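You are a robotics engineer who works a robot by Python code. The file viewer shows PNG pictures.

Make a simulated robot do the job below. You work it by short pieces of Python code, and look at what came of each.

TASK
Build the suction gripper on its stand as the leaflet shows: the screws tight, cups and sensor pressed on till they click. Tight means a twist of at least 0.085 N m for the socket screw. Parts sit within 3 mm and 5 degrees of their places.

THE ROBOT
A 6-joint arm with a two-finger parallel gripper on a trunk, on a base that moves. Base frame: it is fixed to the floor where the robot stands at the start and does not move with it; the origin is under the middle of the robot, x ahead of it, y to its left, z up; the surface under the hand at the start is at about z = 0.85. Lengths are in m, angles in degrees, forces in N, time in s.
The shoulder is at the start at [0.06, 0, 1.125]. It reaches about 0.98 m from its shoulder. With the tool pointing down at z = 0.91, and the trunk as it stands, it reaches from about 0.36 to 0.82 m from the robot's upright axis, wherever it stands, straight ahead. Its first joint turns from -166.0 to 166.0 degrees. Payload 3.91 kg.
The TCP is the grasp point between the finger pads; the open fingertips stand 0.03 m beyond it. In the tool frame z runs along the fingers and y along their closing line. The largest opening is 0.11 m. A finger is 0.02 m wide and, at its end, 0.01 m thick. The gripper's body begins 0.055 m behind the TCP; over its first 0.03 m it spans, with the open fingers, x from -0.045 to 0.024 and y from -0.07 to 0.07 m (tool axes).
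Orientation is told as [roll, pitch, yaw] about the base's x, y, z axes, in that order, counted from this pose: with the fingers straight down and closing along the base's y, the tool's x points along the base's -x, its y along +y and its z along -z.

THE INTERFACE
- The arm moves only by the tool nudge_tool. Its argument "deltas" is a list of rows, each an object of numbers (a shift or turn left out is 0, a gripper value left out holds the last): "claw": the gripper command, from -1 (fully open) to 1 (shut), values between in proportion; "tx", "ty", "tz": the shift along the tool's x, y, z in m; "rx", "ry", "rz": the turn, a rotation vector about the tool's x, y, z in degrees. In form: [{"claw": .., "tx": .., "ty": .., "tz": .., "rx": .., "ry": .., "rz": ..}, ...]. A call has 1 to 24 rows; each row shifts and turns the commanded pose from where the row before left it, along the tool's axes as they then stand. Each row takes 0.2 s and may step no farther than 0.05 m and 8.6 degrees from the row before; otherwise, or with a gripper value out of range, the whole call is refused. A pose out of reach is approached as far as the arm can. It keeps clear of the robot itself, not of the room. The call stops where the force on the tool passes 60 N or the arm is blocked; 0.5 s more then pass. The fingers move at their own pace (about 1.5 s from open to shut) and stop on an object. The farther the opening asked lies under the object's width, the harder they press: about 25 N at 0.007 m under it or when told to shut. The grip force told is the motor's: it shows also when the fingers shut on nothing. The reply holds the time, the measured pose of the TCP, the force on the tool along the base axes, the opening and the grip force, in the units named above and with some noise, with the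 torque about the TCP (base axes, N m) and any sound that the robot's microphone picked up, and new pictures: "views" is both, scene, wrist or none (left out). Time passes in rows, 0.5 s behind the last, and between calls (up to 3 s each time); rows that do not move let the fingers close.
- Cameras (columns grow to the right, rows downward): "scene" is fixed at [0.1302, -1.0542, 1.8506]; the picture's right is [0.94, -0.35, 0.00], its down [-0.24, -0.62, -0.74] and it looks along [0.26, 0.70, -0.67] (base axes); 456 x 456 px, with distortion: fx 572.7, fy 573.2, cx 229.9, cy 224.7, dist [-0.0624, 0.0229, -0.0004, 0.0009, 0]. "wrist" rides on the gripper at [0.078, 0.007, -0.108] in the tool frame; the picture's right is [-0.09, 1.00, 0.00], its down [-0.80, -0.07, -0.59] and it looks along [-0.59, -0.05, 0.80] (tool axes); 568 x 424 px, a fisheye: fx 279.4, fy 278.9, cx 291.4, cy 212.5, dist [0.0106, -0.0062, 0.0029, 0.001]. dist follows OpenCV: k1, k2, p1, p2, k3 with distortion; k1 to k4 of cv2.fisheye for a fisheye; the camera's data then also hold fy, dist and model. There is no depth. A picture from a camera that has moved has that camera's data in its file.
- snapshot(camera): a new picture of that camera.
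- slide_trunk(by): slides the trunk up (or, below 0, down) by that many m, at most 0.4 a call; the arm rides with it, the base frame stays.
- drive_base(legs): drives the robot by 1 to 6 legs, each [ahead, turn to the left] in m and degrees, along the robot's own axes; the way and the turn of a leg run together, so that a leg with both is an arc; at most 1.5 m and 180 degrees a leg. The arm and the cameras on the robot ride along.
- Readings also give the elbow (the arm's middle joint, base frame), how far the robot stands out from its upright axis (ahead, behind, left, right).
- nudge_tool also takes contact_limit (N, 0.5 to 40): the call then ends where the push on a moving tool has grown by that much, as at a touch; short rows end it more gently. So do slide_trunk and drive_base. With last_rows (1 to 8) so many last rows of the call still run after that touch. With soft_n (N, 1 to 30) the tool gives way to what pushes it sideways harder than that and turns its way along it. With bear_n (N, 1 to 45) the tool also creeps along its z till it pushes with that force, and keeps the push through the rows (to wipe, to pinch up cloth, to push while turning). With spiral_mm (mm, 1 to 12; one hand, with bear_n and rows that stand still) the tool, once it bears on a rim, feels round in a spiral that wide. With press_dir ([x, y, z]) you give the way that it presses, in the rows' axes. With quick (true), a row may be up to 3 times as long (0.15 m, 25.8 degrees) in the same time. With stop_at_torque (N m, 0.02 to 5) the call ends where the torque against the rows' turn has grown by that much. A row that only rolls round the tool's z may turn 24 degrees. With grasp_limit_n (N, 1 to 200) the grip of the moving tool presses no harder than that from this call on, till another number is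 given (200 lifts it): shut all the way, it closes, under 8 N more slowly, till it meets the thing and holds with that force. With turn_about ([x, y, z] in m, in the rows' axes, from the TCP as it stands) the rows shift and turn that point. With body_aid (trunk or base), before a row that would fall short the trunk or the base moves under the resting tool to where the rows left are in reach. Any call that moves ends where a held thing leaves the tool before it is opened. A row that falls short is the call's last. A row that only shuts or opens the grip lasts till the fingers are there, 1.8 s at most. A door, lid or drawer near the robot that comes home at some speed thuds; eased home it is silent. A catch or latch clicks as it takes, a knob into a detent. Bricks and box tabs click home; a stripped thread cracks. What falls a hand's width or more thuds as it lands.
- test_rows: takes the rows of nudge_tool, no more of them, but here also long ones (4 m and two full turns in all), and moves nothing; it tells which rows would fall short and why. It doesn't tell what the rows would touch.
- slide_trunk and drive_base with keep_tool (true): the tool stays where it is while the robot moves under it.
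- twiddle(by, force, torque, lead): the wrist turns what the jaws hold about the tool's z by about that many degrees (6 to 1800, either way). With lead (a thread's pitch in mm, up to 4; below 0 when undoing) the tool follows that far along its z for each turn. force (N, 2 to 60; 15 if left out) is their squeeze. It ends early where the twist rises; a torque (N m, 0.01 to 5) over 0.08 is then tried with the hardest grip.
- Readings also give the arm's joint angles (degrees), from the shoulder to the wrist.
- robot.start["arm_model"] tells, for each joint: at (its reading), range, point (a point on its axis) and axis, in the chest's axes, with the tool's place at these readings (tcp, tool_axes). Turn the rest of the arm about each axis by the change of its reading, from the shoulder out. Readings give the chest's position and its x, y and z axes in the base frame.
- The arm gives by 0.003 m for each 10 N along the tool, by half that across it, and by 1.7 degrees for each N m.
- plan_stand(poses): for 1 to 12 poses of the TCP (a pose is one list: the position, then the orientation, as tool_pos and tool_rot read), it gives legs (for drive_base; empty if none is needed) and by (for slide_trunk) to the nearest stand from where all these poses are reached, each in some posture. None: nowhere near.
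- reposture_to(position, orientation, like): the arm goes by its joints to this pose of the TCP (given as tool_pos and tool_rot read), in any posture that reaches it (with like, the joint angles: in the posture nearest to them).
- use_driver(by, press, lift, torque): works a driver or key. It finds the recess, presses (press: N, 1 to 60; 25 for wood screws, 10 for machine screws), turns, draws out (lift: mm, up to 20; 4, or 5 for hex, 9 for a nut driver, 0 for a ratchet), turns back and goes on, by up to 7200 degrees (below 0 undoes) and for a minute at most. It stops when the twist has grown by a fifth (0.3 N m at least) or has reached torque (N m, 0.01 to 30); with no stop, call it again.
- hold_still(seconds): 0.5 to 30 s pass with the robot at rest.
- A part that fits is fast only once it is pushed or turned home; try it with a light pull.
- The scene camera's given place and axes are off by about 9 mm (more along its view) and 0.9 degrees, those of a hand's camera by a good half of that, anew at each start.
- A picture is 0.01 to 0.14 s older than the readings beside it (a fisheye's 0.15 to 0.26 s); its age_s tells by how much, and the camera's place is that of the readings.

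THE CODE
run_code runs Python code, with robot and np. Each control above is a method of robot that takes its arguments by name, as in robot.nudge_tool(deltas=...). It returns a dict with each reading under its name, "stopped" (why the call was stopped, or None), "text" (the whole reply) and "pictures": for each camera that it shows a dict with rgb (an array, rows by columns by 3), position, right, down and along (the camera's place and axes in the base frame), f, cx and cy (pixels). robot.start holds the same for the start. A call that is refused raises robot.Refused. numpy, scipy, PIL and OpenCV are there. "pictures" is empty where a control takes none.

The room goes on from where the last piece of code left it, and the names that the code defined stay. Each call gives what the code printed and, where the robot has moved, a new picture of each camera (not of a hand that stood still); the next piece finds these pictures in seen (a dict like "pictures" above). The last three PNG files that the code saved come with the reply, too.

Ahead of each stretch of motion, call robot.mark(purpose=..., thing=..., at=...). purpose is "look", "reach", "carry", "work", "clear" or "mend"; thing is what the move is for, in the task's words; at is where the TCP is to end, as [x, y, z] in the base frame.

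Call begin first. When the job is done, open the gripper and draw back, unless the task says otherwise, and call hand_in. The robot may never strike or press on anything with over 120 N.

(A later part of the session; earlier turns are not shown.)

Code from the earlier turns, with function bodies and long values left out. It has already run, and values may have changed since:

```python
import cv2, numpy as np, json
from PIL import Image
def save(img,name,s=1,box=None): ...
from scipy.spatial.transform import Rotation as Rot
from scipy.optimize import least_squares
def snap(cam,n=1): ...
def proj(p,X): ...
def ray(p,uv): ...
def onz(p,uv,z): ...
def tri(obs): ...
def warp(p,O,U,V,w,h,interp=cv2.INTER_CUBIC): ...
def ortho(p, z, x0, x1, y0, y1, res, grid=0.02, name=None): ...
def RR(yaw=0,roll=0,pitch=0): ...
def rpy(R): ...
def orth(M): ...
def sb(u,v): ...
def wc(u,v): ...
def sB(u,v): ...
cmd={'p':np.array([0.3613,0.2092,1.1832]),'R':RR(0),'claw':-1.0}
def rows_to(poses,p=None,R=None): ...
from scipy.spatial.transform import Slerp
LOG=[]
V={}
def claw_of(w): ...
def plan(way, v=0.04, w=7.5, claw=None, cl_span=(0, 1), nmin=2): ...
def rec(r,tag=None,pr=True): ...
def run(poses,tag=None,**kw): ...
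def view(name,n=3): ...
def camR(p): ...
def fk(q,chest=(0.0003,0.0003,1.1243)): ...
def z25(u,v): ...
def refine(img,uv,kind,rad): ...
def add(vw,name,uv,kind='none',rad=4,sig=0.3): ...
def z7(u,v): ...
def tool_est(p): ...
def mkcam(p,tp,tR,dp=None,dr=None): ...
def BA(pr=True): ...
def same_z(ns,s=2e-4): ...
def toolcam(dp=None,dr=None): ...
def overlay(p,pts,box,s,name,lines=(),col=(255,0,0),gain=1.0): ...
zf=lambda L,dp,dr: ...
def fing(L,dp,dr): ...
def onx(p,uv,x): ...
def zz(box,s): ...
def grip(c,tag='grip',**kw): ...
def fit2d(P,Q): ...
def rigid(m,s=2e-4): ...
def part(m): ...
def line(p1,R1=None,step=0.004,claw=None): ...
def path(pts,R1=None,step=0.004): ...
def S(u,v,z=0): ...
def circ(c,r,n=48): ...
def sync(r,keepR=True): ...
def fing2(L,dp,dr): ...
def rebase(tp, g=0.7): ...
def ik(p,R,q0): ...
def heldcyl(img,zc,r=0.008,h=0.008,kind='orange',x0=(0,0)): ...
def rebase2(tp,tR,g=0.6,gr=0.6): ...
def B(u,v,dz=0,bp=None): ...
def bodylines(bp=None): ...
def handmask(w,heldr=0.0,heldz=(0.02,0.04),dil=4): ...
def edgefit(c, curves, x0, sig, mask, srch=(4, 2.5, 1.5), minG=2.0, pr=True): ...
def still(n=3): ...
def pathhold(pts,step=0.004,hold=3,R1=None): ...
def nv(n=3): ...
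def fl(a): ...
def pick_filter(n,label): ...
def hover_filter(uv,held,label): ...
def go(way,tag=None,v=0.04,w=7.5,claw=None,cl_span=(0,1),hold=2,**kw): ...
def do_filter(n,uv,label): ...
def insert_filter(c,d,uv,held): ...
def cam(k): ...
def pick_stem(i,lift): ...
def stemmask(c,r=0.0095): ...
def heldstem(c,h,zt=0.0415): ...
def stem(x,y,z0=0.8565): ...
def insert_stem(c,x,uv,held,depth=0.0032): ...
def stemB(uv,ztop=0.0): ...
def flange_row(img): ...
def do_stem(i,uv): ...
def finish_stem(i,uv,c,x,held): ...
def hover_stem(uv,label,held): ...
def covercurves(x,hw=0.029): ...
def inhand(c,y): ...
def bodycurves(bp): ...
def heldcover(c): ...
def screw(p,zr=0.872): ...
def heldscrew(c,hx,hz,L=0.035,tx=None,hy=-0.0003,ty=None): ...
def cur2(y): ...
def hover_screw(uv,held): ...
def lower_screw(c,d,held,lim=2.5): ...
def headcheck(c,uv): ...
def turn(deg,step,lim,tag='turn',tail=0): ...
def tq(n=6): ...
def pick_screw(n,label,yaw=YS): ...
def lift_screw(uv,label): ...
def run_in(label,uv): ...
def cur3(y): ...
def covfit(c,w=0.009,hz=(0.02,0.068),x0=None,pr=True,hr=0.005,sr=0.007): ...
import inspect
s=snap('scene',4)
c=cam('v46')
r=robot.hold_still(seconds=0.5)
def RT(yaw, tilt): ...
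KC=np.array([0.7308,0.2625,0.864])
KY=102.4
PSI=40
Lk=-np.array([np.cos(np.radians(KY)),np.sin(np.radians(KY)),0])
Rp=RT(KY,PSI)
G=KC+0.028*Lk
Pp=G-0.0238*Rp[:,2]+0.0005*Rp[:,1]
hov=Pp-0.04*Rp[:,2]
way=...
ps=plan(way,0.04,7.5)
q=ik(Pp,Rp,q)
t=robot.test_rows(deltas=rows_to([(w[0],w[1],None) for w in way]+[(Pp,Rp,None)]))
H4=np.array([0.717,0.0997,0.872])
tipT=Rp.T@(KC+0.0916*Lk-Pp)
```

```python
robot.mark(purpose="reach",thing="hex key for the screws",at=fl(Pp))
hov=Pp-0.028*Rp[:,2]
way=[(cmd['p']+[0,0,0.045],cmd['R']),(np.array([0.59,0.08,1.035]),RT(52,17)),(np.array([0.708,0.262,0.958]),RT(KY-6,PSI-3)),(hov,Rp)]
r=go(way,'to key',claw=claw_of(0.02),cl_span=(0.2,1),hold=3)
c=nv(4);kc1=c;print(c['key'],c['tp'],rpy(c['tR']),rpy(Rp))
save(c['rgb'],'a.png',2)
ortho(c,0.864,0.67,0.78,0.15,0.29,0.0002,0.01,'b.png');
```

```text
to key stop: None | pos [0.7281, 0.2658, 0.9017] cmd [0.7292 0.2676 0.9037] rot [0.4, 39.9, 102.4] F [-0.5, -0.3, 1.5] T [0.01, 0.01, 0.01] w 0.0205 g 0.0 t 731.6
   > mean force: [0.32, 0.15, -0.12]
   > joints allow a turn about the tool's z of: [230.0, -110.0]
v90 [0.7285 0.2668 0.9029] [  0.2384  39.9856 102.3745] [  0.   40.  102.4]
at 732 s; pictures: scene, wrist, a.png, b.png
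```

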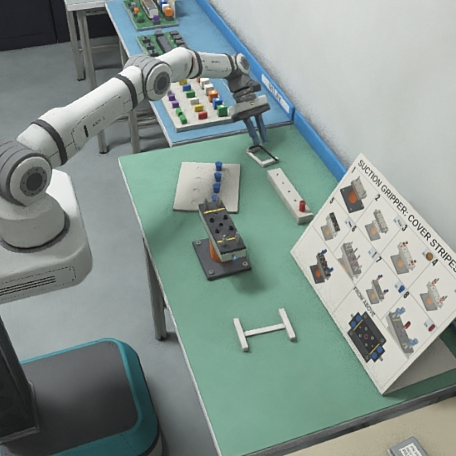

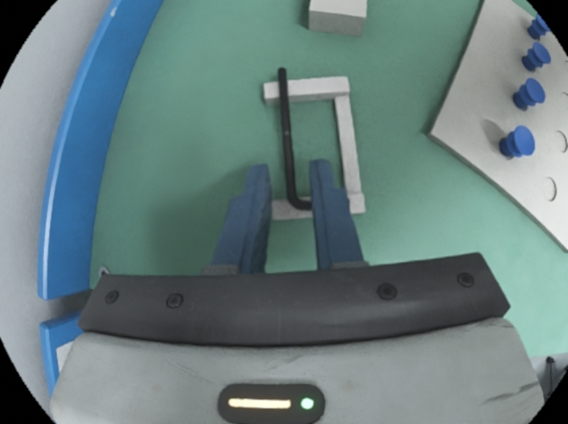

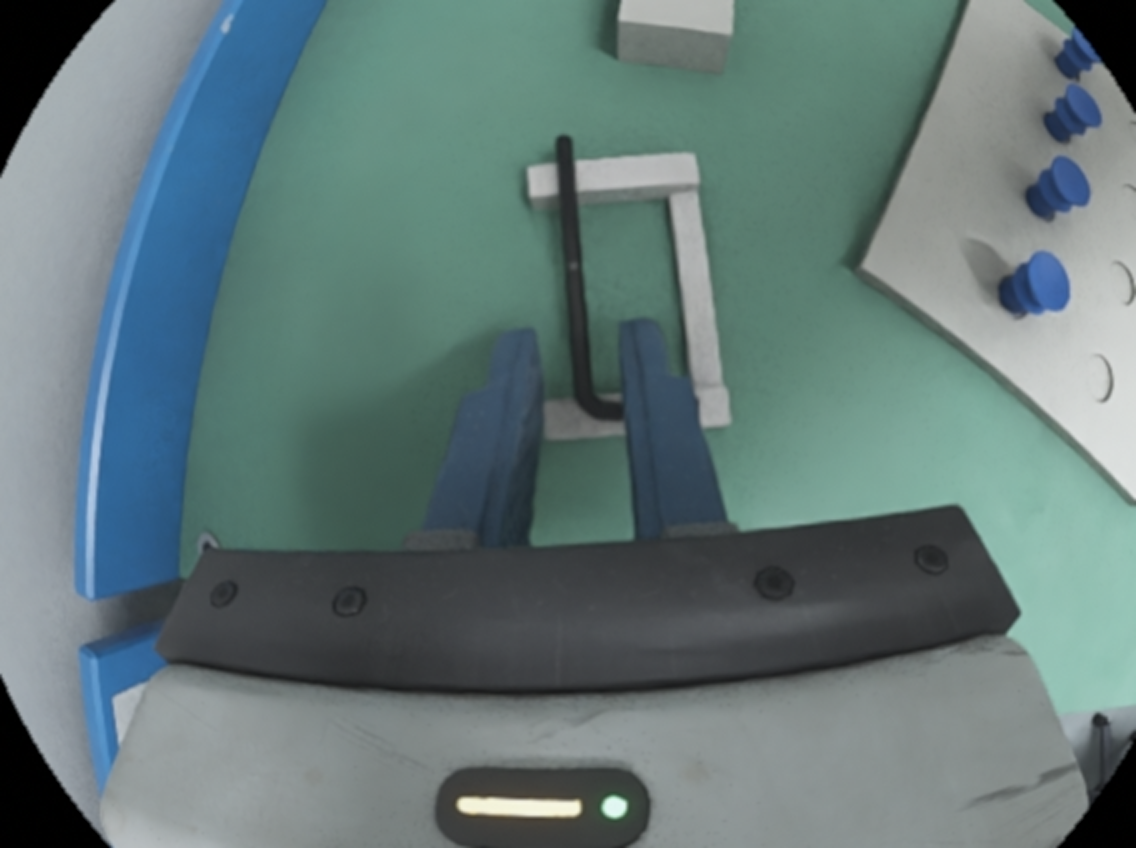

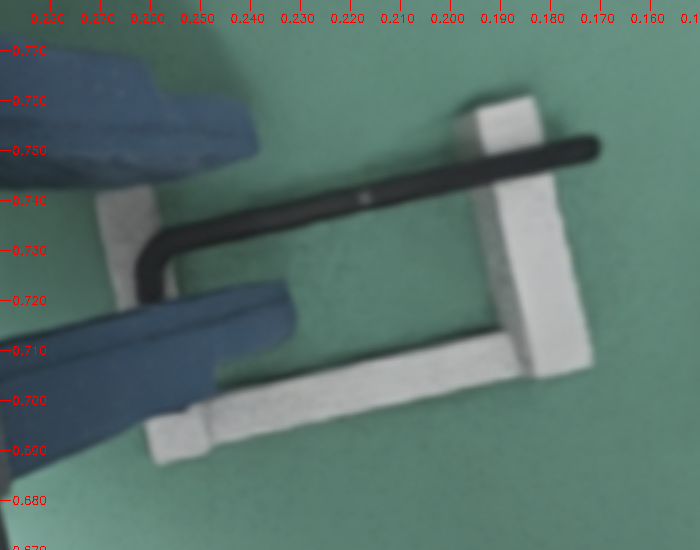

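```python
def keycurve(x,ls=0.033,ll=0.092,rb=0.006,n=14):
    # x: corner xyz, yaw
    L=-np.array([np.cos(np.radians(x[3])),np.sin(np.radians(x[3])),0]);S=np.array([L[1],-L[0],0]);K=np.array(x[:3])
    return [K+np.outer(np.linspace(0.016,0.088,3*n),L),K+np.outer(np.linspace(0.009,0.030,n),S)],L,S
def darkcentre(c,l,half=7):
    img=c['rgb'].astype(np.float32);g=img[...,1]
    u=proj(c,l);t=np.gradient(u,axis=0);t/=np.linalg.norm(t,axis=1)[:,None];N=np.stack([t[:,1],-t[:,0]],1)
    s=np.arange(-half,half+.01,0.125);Q=(u[:,None]+s[None,:,None]*N[:,None]).astype(np.float32)
    I=cv2.remap(g,Q[...,0],Q[...,1],cv2.INTER_CUBIC);out=[];W=[]
    for i in range(len(u)):
        p=I[i];k=np.argmin(np.convolve(p,np.ones(17)/17,'same')[16:-16])+16;m=p[k]
        a=(m+p[:8].mean())/2;b=(m+p[-8:].mean())/2
        i0=k
        while i0>0 and p[i0]<a:i0-=1
        i1=k
        while i1<len(p)-1 and p[i1]<b:i1+=1
        ok=p[:8].mean()>m+30 and p[-8:].mean()>m+30
        out.append(u[i]+N[i]*(s[i0]+s[i1])/2 if ok else [np.nan]*2);W.append((s[i1]-s[i0])*np.linalg.norm(l[i]-c['position'])/c['f'] if ok else np.nan)
    return np.array(out),N,np.array(W)
x=np.array([0.7308,0.2625,0.864,102.4]);cs=[cam('v83'),cam('v84'),kc1]
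for it in range(2):
    obs=[]
    for c in cs:
        ls,L,S=keycurve(x)
        for j,l in enumerate(ls):
            E,N,W=darkcentre(c,l);ok=~np.isnan(E[:,0])
            if c is kc1 and j==1: ok[2:]=False
            obs.append((c,j,E,N,ok))
            if it: print(c['key'],j,ok.sum(),'width',np.nanmedian(W))
    f=lambda y:np.concatenate([((proj(c,keycurve(y)[0][j])-E)*N).sum(1)[ok] for c,j,E,N,ok in obs])
    so=least_squares(f,x,x_scale=[1e-3,1e-3,1e-3,1],loss='soft_l1',f_scale=0.3);x=so.x;print(x,np.sqrt(np.mean(so.fun**2)))
KX=x.copy();ls,L,S=keycurve(x)
ims=[]
for c in cs:
    u=proj(c,np.array([0.725,0.22,0.864])).astype(int);box=(u[0]-80,u[1]-85,u[0]+80,u[1]+85)
    ims.append(overlay(c,[x[:3]+0.09*L,x[:3]+0.093*L,x[:3]+0.033*S,x[:3]],box,4,None,ls))
Image.fromarray(np.hstack(ims)).save('a.png')
save(np.clip((snap('wrist',10)['rgb'].astype(float)-10)*2.5,0,255).astype(np.uint8),'b.png',7,(255,60,325,220))
```

```text
[  0.7304   0.2626   0.8638 102.5269] 0.6511879487537449
v83 0 41 width 0.00547072629117637
v83 1 14 width 0.0063149468082990805
v84 0 40 width 0.00561340785372863
v84 1 14 width 0.0060073252680929255
v90 0 40 width 0.00591139509207431
v90 1 2 width 0.005528381060679016
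[  0.7303   0.2627   0.8638 102.5794] 0.6125013031921324
at 732 s; pictures: a.png, b.png
```

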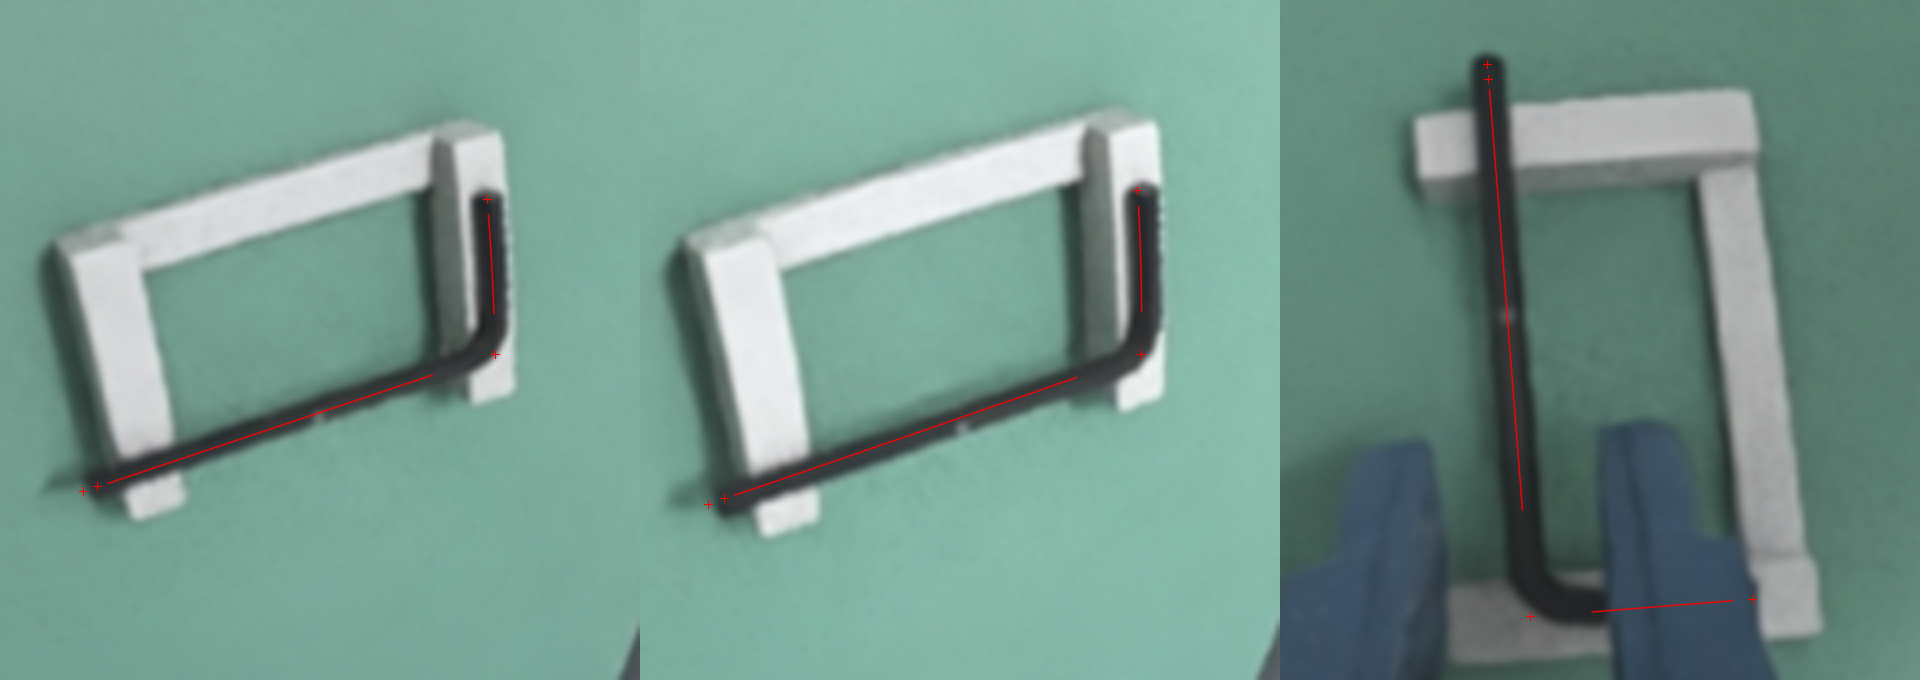

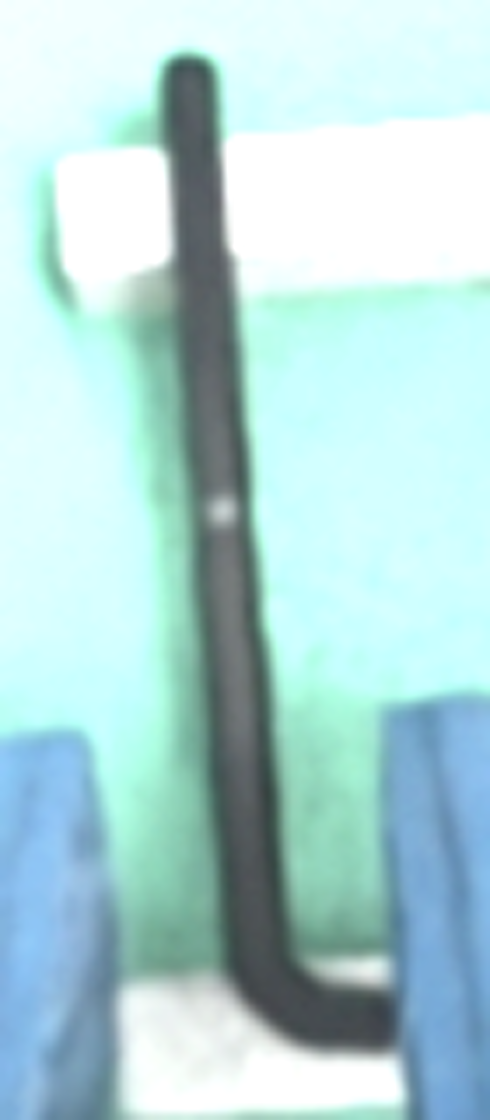

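```python
c=cam('v83');S4=np.array([0.717,0.0997,0.872])
def prof(c,X,half=12):
    u=proj(c,X);s=np.arange(-half,half+.01,0.5);g=c['rgb'][...,1].astype(np.float32)
    return cv2.remap(g,(u[0]+s)[None].astype(np.float32),(u[1]+0*s)[None].astype(np.float32),cv2.INTER_CUBIC)[0]
for k in ('v83','v84'):
    c=cam(k)
    l=S4+np.outer(np.linspace(0.002,0.008,6),[0,0,1]);print(k,'shank',darkcentre(c,l,9)[2])
    l=S4+np.outer(np.linspace(0.0155,0.0195,4),[0,0,1]);print(k,'head',darkcentre(c,l,12)[2])
    h=np.array([0.717,0.060,0.872]);l=h+np.outer(np.linspace(-0.001,0.001,5),[1,0,0]);print('hole',darkcentre(c,l,9)[2])
for e in LOG:
    if e['r'].get('grip_force',0)>10: print(e['tag'],e['r']['gripper_width'],e['r']['grip_force'],end=' | ')
a=np.clip((cam('v83')['rgb'].astype(float)-10)*1.0,0,255).astype(np.uint8);save(a,'a.png',10,(215,135,315,185))
a=np.clip((cam('v84')['rgb'].astype(float)-10)*3.0,0,255).astype(np.uint8);save(a,'b.png',16,(270,150,310,195))
```

```text
v83 shank [0.0066 0.0067 0.0066 0.0067 0.0069 0.007 ]
v83 head [0.0094 0.0095 0.0095 0.0095]
hole [0.0054 0.0056 0.0057 0.0056 0.0055]
v84 shank [0.003  0.003  0.0031 0.0062 0.0063 0.0064]
v84 head [0.0092 0.0092 0.0094 0.0093]
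hole [0.0052 0.0056 0.0059 0.0062 0.0062]
grip 0.0578 25.2 | hover 0.0578 25.1 | seat 0.0578 25.1 | spiral 0.0578 24.8 | grip 0.0154 25.2 | hover 0.0154 24.2 | insert 0.0153 25.0 | insert 0.0153 25.2 | grip 0.0151 24.9 | hover 0.0151 24.7 | hold 0.0151 24.3 | insert 0.0151 25.1 | grip 0.0153 24.9 | hover 0.0153 25.0 | insert 0.0153 24.2 | grip 0.0152 24.8 | hover 0.0152 25.4 | insert 0.0152 24.5 | grip 0.0085 24.5 | hover 0.0085 25.0 | insert 0.0085 25.2 | seat 0.0085 24.7 | grip 0.0087 25.2 | hover 0.0087 25.0 | insert 0.0087 24.6 | grip 0.0086 25.3 | hover 0.0086 25.2 | insert 0.0086 24.8 | grip 0.0083 24.9 | hover 0.0083 25.1 | insert 0.0083 25.1 | grip 0.0578 24.9 | cover over 0.0578 25.1 | cover down 0.0578 25.4 | spiral 0.0578 24.6 | level 0.0578 25.0 | grip 0.009 25.3 | lift 0.009 24.8 | hover 0.009 24.9 | lower 0.0089 25.5 | ease 0.0089 25.3 | grip 0.0088 25.3 | turn 0.0087 24.8 | pull 0.0089 24.7 | ease 0.0089 25.2 | grip 0.0088 25.9 | turn 0.0087 24.9 | turn 0.0083 25.7 | hold 0.0083 24.8 | turn 0.0091 25.1 | grip 0.0088 24.7 | lift 0.0088 25.4 | hover 0.0088 25.0 | lower 0.0088 25.3 | grip 0.0088 24.7 | lift 0.0087 24.8 | hover 0.0087 24.7 | lower 0.0087 25.1 | grip 0.0086 25.0 | lift 0.0085 25.2 | hover 0.0085 25.0 | lower 0.0085 25.1 |
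at 732 s; pictures: a.png, b.png
```

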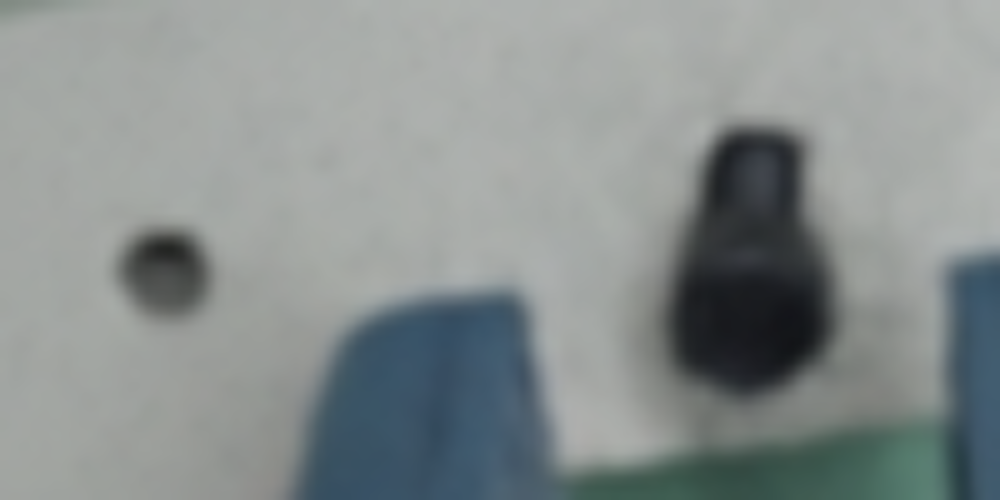

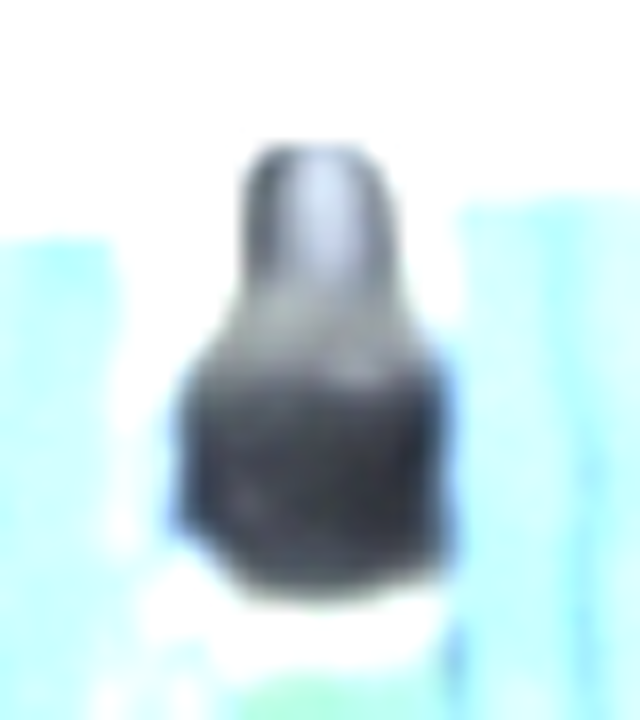

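```python
KY=102.55;KC=np.array([0.7303,0.2627,0.864]);Lk=-np.array([np.cos(np.radians(KY)),np.sin(np.radians(KY)),0])
Rp=RT(KY,PSI);G=KC+0.028*Lk;Pp=G-0.0240*Rp[:,2]+0.0005*Rp[:,1];print(Pp)
rebase2(kc1['tp'],kc1['tR'],0.6,0.6)
robot.mark(purpose="reach",thing="hex key for the screws",at=fl(Pp))
ps=line(Pp,Rp,0.005,claw_of(0.012));r=run(ps+[ps[-1]]*2,'down',contact_limit=4)
c=nv(4);kc2=c;print(c['key'],c['tp'],rpy(c['tR']),'G in tool',c['tR'].T@(G-c['tp']))
ls,L,S=keycurve(np.r_[KC,KY]);overlay(c,[KC+0.093*L,KC],(230,30,370,260),4,'a.png',ls);
```

```text
[0.7325 0.2503 0.8824]
down stop: None | pos [0.733, 0.2508, 0.8809] cmd [0.7325 0.2503 0.8824] rot [0.2, 39.9, 102.9] F [0.4, 0.3, 0.7] T [-0.02, -0.02, 0.0] w 0.0124 g 0.0 t 733.4
   > mean force: [0.35, -0.14, -0.4]
   > joints allow a turn about the tool's z of: [230.0, -110.0]
v91 [0.7322 0.2505 0.8826] [  0.2771  39.9917 102.9143] G in tool [ 0.0001 -0.0008  0.0244]
at 733 s; pictures: scene, wrist, a.png
```

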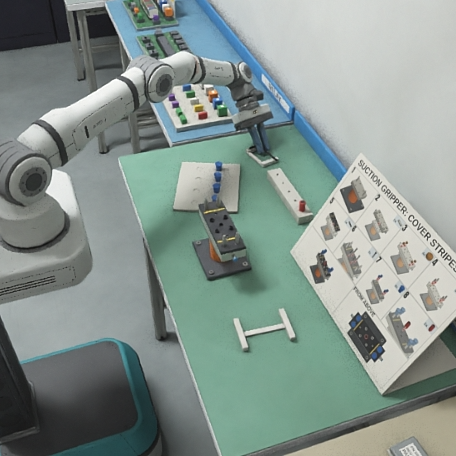

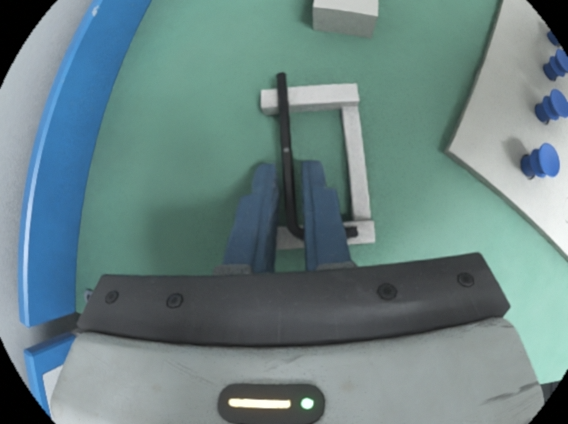

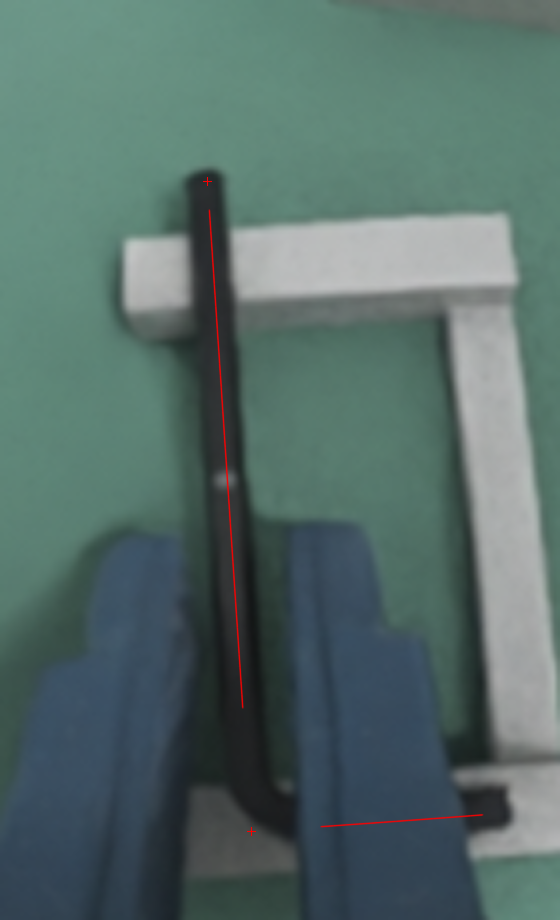

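```python
r=grip(1.0)
c=nv(6);kc3=c;print(c['key'],c['tp'],rpy(c['tR']),'G in tool',c['tR'].T@(G-c['tp']))
overlay(c,[KC+0.093*L,KC],(230,30,370,260),4,'a.png',ls);
```

```text
grip stop: None | pos [0.7325, 0.2515, 0.8825] cmd [0.7325 0.2503 0.8824] rot [0.2, 39.9, 102.9] F [-0.8, -0.1, 0.6] T [-0.07, 0.0, -0.03] w 0.0048 g 24.8 t 734.0
   > mean force: [0.28, 0.03, 0.09]
   > joints allow a turn about the tool's z of: [230.0, -110.0]
v92 [0.7326 0.2513 0.883 ] [  0.2221  39.992  102.8402] G in tool [ 0.0003 -0.0003  0.0251]
at 734 s; pictures: scene, wrist, a.png
```

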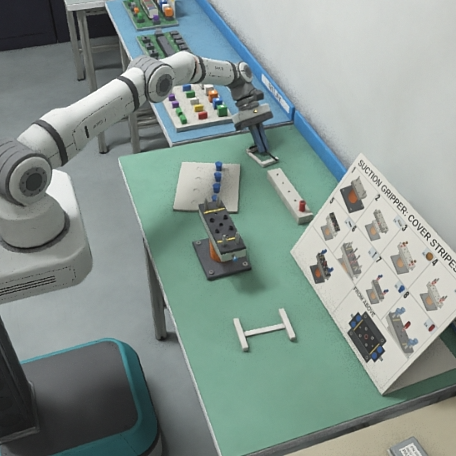

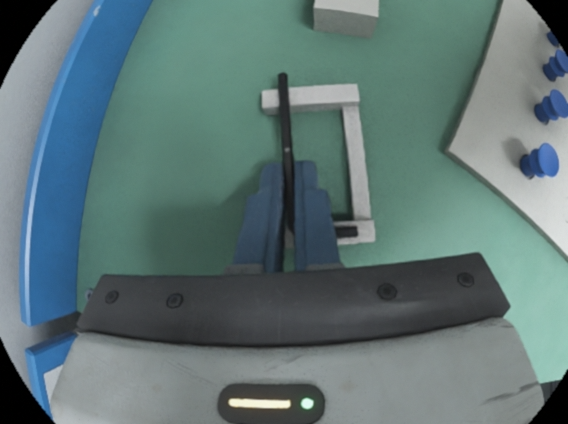

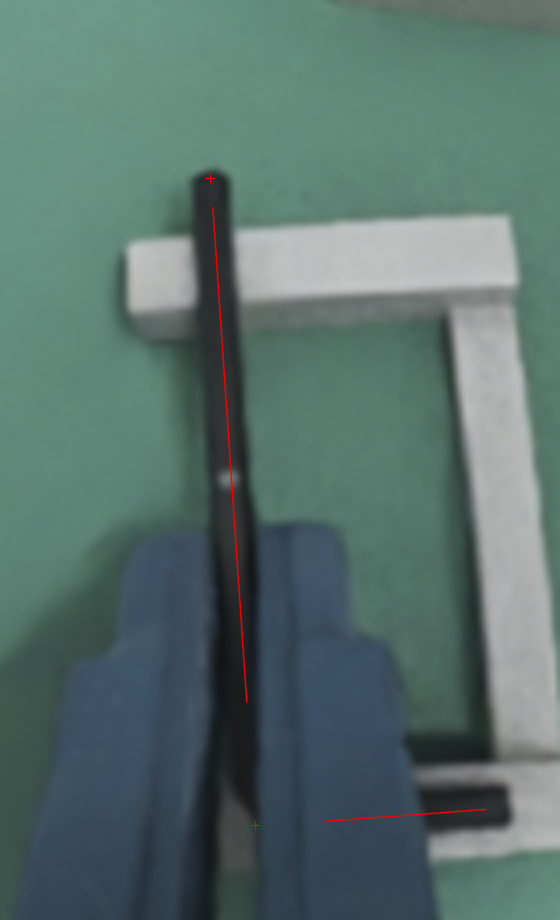

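```python
KPICK=dict(p=0.5*(kc2['tp']+kc3['tp']),R=orth(kc2['tR']+kc3['tR']))
Gt=np.array([0.0001,-0.0005,0.0247]);Lt=np.array([np.cos(np.radians(40)),0,np.sin(np.radians(40))])
tipT=Gt+0.0655*Lt;print(tipT)
TH=70;Rr=RT(TH,-50);print(Rr@Lt)
H4=np.array([0.717,0.0997,0.872])
Ph=H4+[0,0,0.007]-Rr@tipT
robot.mark(purpose="carry",thing="hex key into a rack hole, to grip it from behind",at=fl(H4+[0,0,-0.018]-Rr@tipT))
t0=cmd['p']+cmd['R']@tipT;sl=Slerp([0,1],Rot.from_matrix([cmd['R'],Rr]))
way=[(cmd['p']+[0,0,0.022],cmd['R'])]
for u,z in ((0.2,0.895),(0.45,0.899),(0.7,0.898),(0.92,0.891)):
    R_=sl(u).as_matrix();t=t0+(H4-t0)*min(1,u*1.08);t[2]=z;way.append((t-R_@tipT,R_))
way.append((Ph,Rr))
ps=plan(way,0.03,6.5)
q=np.array(r['joint angles'])
for p_,R_,_ in ps[::2]+[ps[-1]]:
    q=ik(p_,R_,q);print(fl(p_),fl(p_+R_@tipT),np.round(q),'cam',fl(p_+R_@np.array([0.078,0.007,-0.108])))
print(len(ps))
r=run(ps+[ps[-1]]*3,'key over hole')
c=nv(8);kc4=c;print(c['key'],c['tp'],rpy(c['tR']),rpy(Rr))
tip=c['tp']+c['tR']@tipT;print('tip',tip)
overlay(c,[tip,H4],(230,10,370,200),5,'a.png',[circ(H4,0.0032),circ(tip,0.0028),circ(np.array([0.717,0.060,0.872]),0.0032)]);
```

```text
[ 0.0503 -0.0005  0.0668]
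[ 0. -0. -1.]
[0.7325, 0.2503, 0.8906] [0.7507, 0.1709, 0.8717] [-30.  77.   0.  39. -38.  81. -60.] cam [0.7236, 0.2582, 1.0234]
[0.7323, 0.2444, 0.9212] [0.7479, 0.1675, 0.8925] [-29.  70.   0.  47. -33.  76. -59.] cam [0.7222, 0.2356, 1.054]
[0.7313, 0.2248, 0.9392] [0.743, 0.1546, 0.8953] [-25.  62.   0.  57. -24.  65. -60.] cam [0.7181, 0.1895, 1.0672]
[0.7296, 0.2046, 0.9557] [0.7382, 0.1444, 0.8983] [-20.  56.   0.  65. -13.  57. -64.] cam [0.712, 0.1445, 1.0735]
[0.7272, 0.1819, 0.9675] [0.7335, 0.1345, 0.8989] [-15.  51.   0.  72.   1.  49. -73.] cam [0.7039, 0.1, 1.0701]
[0.7237, 0.1569, 0.9762] [0.7286, 0.1243, 0.8994] [-10.  48.   0.  78.  18.  44. -85.] cam [0.6938, 0.0571, 1.0595]
[0.7192, 0.1303, 0.9787] [0.7238, 0.114, 0.8968] [  -4.   47.    0.   83.   37.   43. -101.] cam [0.6821, 0.0174, 1.0393]
[0.7131, 0.102, 0.976] [0.7183, 0.1026, 0.8926] [   2.   47.    0.   87.   55.   46. -116.] cam [0.6685, -0.0186, 1.0117]
[0.7103, 0.0841, 0.964] [0.7169, 0.0996, 0.8821] [   6.   50.    0.   89.   68.   52. -126.] cam [0.6592, -0.0385, 0.9769]
[0.7101, 0.0822, 0.9605] [0.717, 0.0997, 0.879] [   6.   50.    0.   89.   70.   53. -128.] cam [0.6581, -0.0403, 0.9701]
18
key over hole stop: None | pos [0.7095, 0.0823, 0.9603] cmd [0.7101 0.0822 0.9605] rot [-0.4, -50.0, 70.6] F [0.5, 0.7, -0.2] T [0.01, 0.0, 0.0] w 0.0048 g 24.9 t 738.3
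   > mean force: [0.04, 0.06, -0.11]
   > joints allow a turn about the tool's z of: [300.0, -40.0]
v93 [0.7098 0.0827 0.9611] [ -0.3953 -49.94    70.6128] [  0. -50.  70.]
tip [0.7169 0.1001 0.8797]
at 738 s; pictures: scene, wrist, a.png
```

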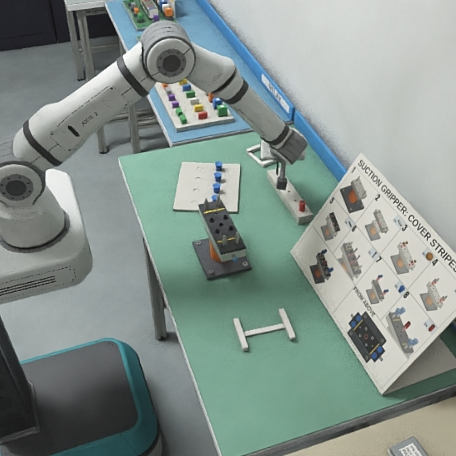

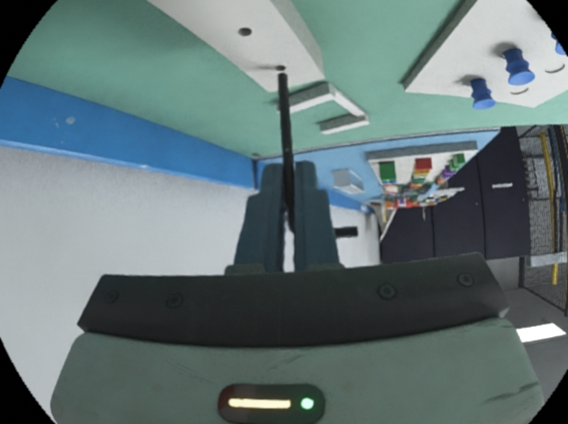

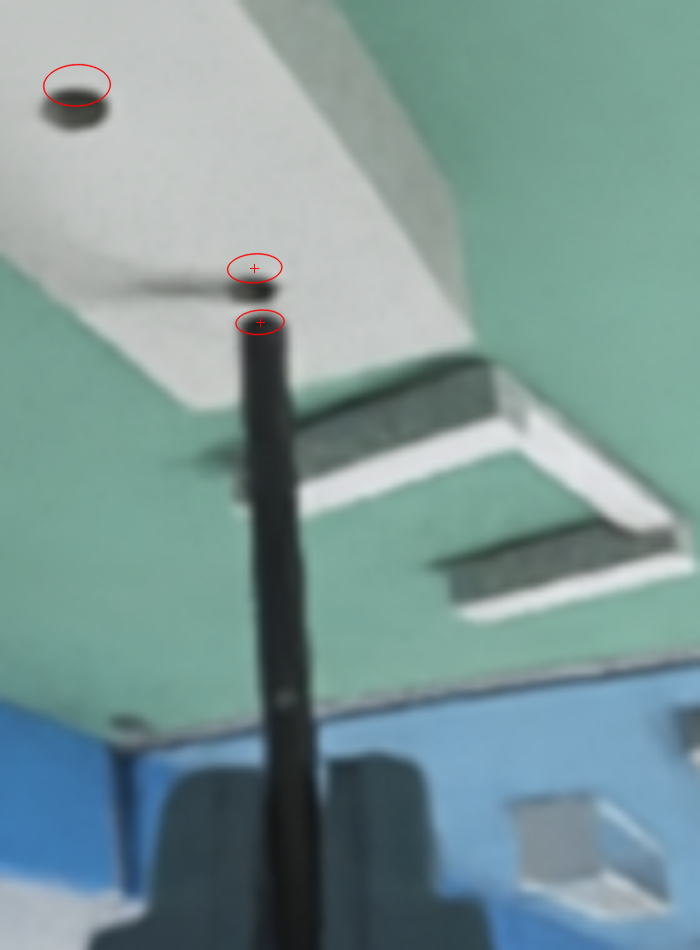

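```python
c=kc4
def blob(c,u0,rad,ry=None):
    g=c['rgb'].astype(float).mean(2);ry=ry or rad
    for it in range(3):
        y,x=np.mgrid[int(u0[1]-ry-1):int(u0[1]+ry+3),int(u0[0]-rad-1):int(u0[0]+rad+3)];m=((x-u0[0])/rad)**2+((y-u0[1])/ry)**2<=1
        v=g[y,x];bg=np.percentile(v[m],85);lo=v[m].min();w=np.clip((bg-v)/(bg-lo)*2.5-0.5,0,1)*m
        u0=np.array([(w*x).sum()/w.sum(),(w*y).sum()/w.sum()])
    return u0
o=[(cam('v83'),blob(cam('v83'),(231.3,162),7)),(cam('v84'),blob(cam('v84'),(225,173.3),7)),(c,blob(c,(244.7,31.5),10,7))]
print([a[1] for a in o]);X3,e=tri(o);print('hole3',X3,e)
u4=blob(c,(280.5,67.6),6,4);print(u4,[onz(c,u4,z) for z in (0.874,0.875,0.876,X3[2])])
print([onz(c,o[2][1],z) for z in (0.874,0.875,0.876)])
for nm,uv in (('h2',[(179,172.7),(168.7,184)]),('h1',[(135.3,182.7),(123.8,194.2)])):
    print(nm,tri([(cam(k),blob(cam(k),u,6)) for k,u in zip(('v83','v84'),uv)]))
for e in LOG:
    if e['tag']=='grip' and e['r']['tool_pos'][0]>0.7: print(e['r']['tool_pos'],fl(e['cp']),e['r']['gripper_width'])
save(c['rgb'],'a.png',16,(255,55,305,95))
```

```text
[array([231.1513, 161.7203]), array([224.6153, 172.7901]), array([244.6236,  31.3158])]
hole3 [0.7163 0.0598 0.875 ] [array([0.3, 0.9]), array([-0.3,  0.3]), array([ 1.3, -0.9])]
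[279.8864  67.5634] [array([0.7182, 0.1011, 0.874 ]), array([0.7176, 0.0997, 0.875 ]), array([0.7169, 0.0983, 0.876 ]), array([0.7175, 0.0997, 0.875 ])]
[array([0.7178, 0.0611, 0.874 ]), array([0.7172, 0.0601, 0.875 ]), array([0.7166, 0.0591, 0.876 ])]
h2 (array([0.7163, 0.019 , 0.8735]), [array([0.2, 0.2]), array([-0.2, -0.3])])
h1 (array([ 0.7157, -0.0204,  0.8744]), [array([0.2, 0.3]), array([-0.3, -0.4])])
[0.8058, 0.0317, 0.8879] [0.8054, 0.0315, 0.887] 0.0578
[0.7161, -0.0207, 0.9197] [0.7163, -0.0207, 0.9206] 0.009
[0.7161, 0.019, 0.9185] [0.7169, 0.0195, 0.9207] 0.0088
[0.717, 0.0602, 0.9201] [0.7173, 0.0598, 0.9207] 0.0088
[0.7193, 0.1003, 0.9203] [0.7175, 0.0997, 0.9207] 0.0086
[0.7325, 0.2515, 0.8825] [0.7325, 0.2503, 0.8824] 0.0048
at 738 s; pictures: a.png
```

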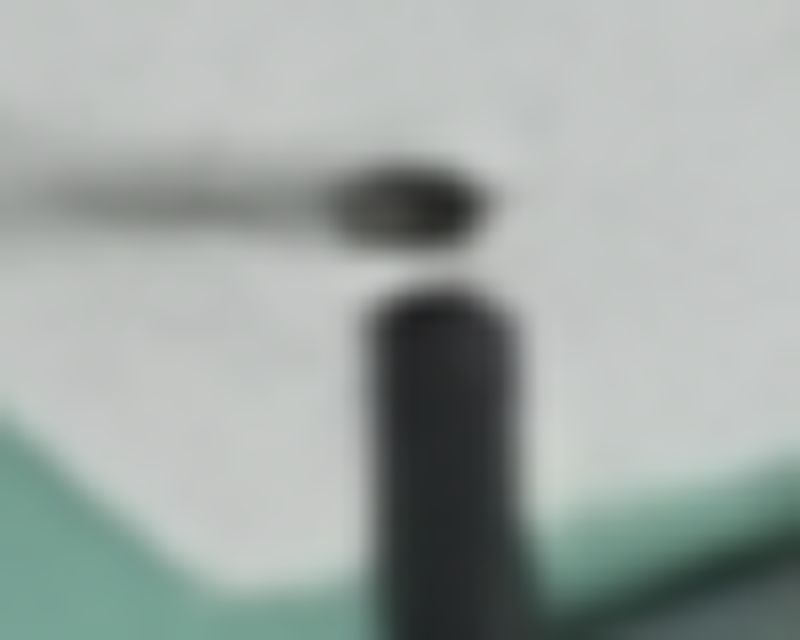

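```python
H4=np.array([0.7176,0.0997,0.875])
tipT=tipT+np.array([0,0.0004,0]);tip=c['tp']+c['tR']@tipT;print(tip,c['tR']@Lt)
d=H4-tip;d[2]=0;print(d)
p1=cmd['p']+d+[0,0,-0.002];p2=p1+[0,0,-0.008]
ps=line(p1,None,0.0012);ps+=[ps[-1]];sv=dict(cmd);cmd['p']=p1;ps+=line(p2,None,0.001);cmd.update(sv)
r=run(ps+[ps[-1]]*2,'key in',contact_limit=2.5)
c=nv(8);kc5=c;print(c['key'],c['tp'],rpy(c['tR']))
tip=c['tp']+c['tR']@tipT;print('tip',tip)
overlay(c,[tip,H4],(255,50,305,100),14,'a.png',[circ(H4,0.0032)]);
```

```text
[0.7166 0.1002 0.8796] [ 0.0038 -0.0025 -1.    ]
[ 0.001  -0.0005  0.    ]
key in stop: None | pos [0.7117, 0.084, 0.9497] cmd [0.7111 0.0816 0.9505] rot [-0.3, -49.9, 70.5] F [0.0, 0.4, -0.5] T [0.01, 0.02, -0.01] w 0.0048 g 24.6 t 741.3
   > mean force: [-0.06, 0.17, -0.08]
   > joints allow a turn about the tool's z of: [300.0, -40.0]
v94 [0.7117 0.0827 0.951 ] [ -0.3522 -49.8986  70.5504]
tip [0.7185 0.1002 0.8695]
at 741 s; pictures: scene, wrist, a.png
```

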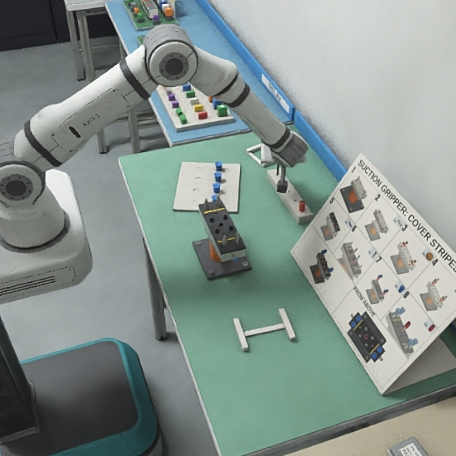

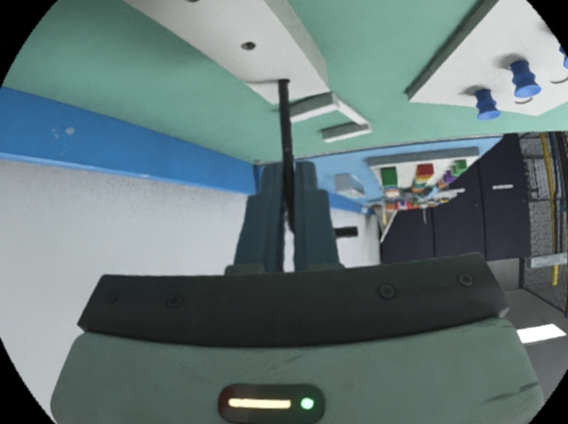

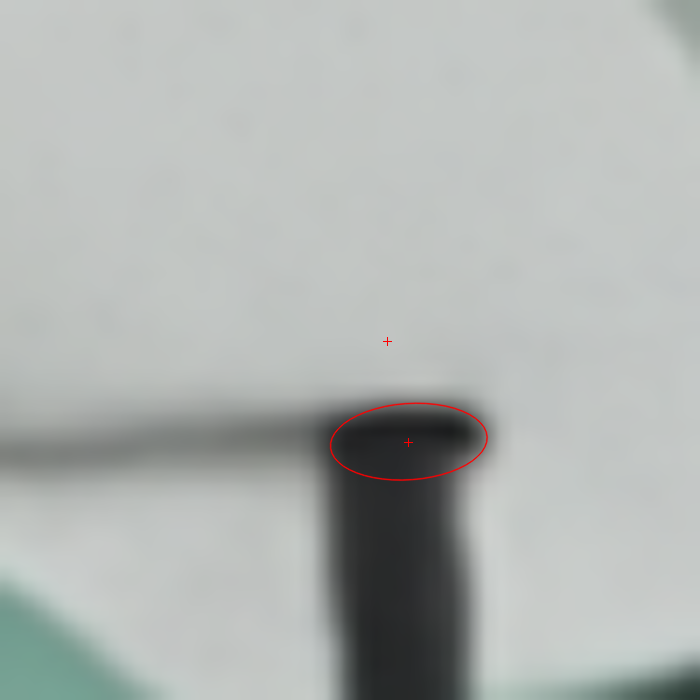

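```python
p1=cmd['p']+0.0004*cmd['R'][:,1]+[0,0,-0.009];p2=p1+[0,0,-0.012]
ps=line(p1,None,0.003);sv=dict(cmd);cmd['p']=p1;ps+=line(p2,None,0.001);cmd.update(sv)
r=run(ps,'key down',contact_limit=2.0)
r=robot.hold_still(seconds=0.5);rec(r,'still')
c=nv(6);kc6=c;print(c['key'],c['tp'],rpy(c['tR']))
tip=c['tp']+c['tR']@tipT;print('tip',tip)
overlay(c,[tip,H4],(230,40,370,250),4,'a.png',[circ(H4,0.0032)]);
```

```text
key down stop: stopped in row 14: the force on the tool changed by as much as was asked; the commanded pose now lies on the row's line, as far along as the tool got | pos [0.711, 0.0822, 0.9346] cmd [0.7107 0.0818 0.9295] rot [-0.5, -50.0, 70.7] F [-1.0, 0.6, 0.5] T [0.02, 0.04, 0.0] w 0.0048 g 25.0 t 744.6
   > joints allow a turn about the tool's z of: [300.0, -40.0]
   > stopped in row 14: the force on the tool changed by as much as was asked; the commanded pose now lies on the row's line, as far along as the tool got
still stop: None | pos [0.711, 0.0822, 0.9346] cmd [0.711  0.0822 0.9346] rot [-0.5, -50.0, 70.7] F [0.6, -0.2, 0.8] T [0.06, 0.01, 0.03] w 0.0048 g 24.8 t 745.1
   > mean force: [-0.1, -0.23, 0.9]
v95 [0.7111 0.0826 0.935 ] [ -0.4748 -49.9267  70.704 ]
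tip [0.7179 0.1001 0.8536]
at 745 s; pictures: scene, wrist, a.png
```

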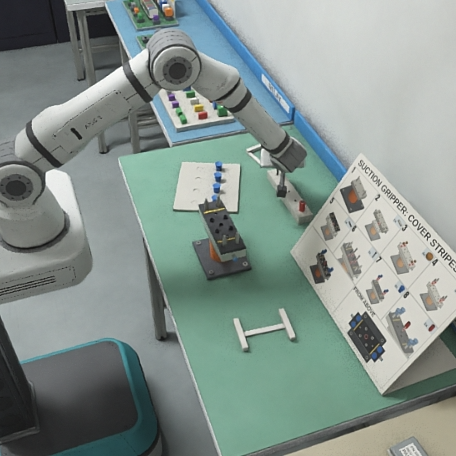

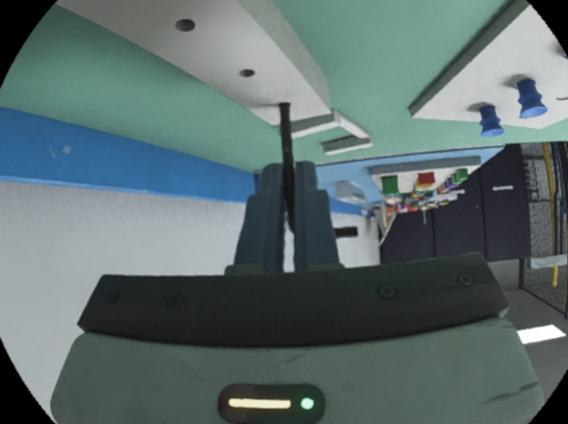

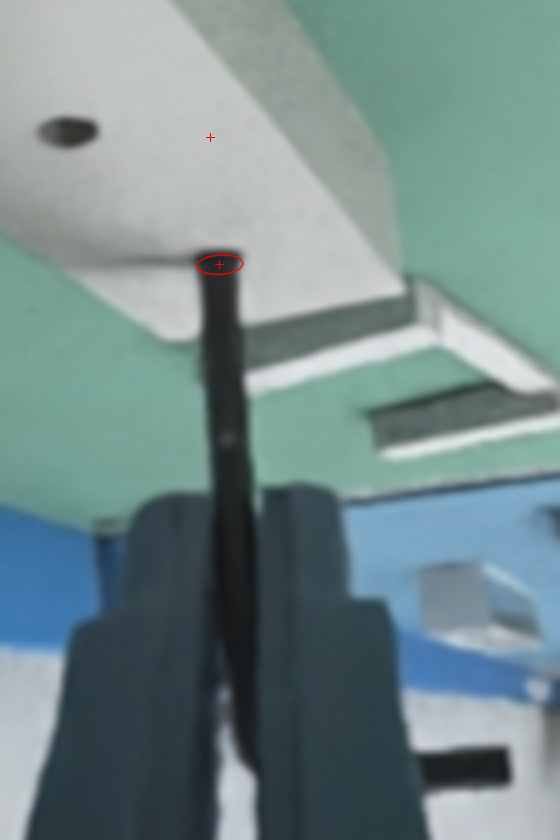

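```python
sync(r,False);KRACK=dict(p=kc6['tp'].copy(),R=kc6['tR'].copy())
robot.mark(purpose="clear",thing="hex key",at=fl(cmd['p']-0.035*cmd['R'][:,2]))
r=robot.nudge_tool(deltas=[{'claw':claw_of(0.022)},{'tz':0.0}]);cmd['claw']=claw_of(0.022);rec(r,'open')
c=nv(8);kc7=c;print(c['key'],c['tp'],rpy(c['tR']))
tipW=np.array([0.7177,0.0999,0.8536]);Sd=KRACK['R'][:,1]
overlay(c,[tipW+[0,0,0.0935]],(230,70,380,260),5,'a.png',[tipW+np.outer(np.linspace(0.022,0.09,10),[0,0,1]),tipW+[0,0,0.0935]+np.outer(np.linspace(0,0.035,5),Sd)]);
```

```text
open stop: None | pos [0.7112, 0.0822, 0.9342] cmd [0.7112 0.0826 0.9355] rot [-0.4, -49.9, 70.6] F [-0.1, -0.3, 0.2] T [-0.01, -0.01, 0.01] w 0.022 g 0.1 t 745.8
   > mean force: [-0.14, -0.2, 0.36]
   > joints allow a turn about the tool's z of: [300.0, -40.0]
v96 [0.7114 0.0826 0.9345] [ -0.4313 -49.8913  70.6624]
at 746 s; pictures: scene, wrist, a.png
```

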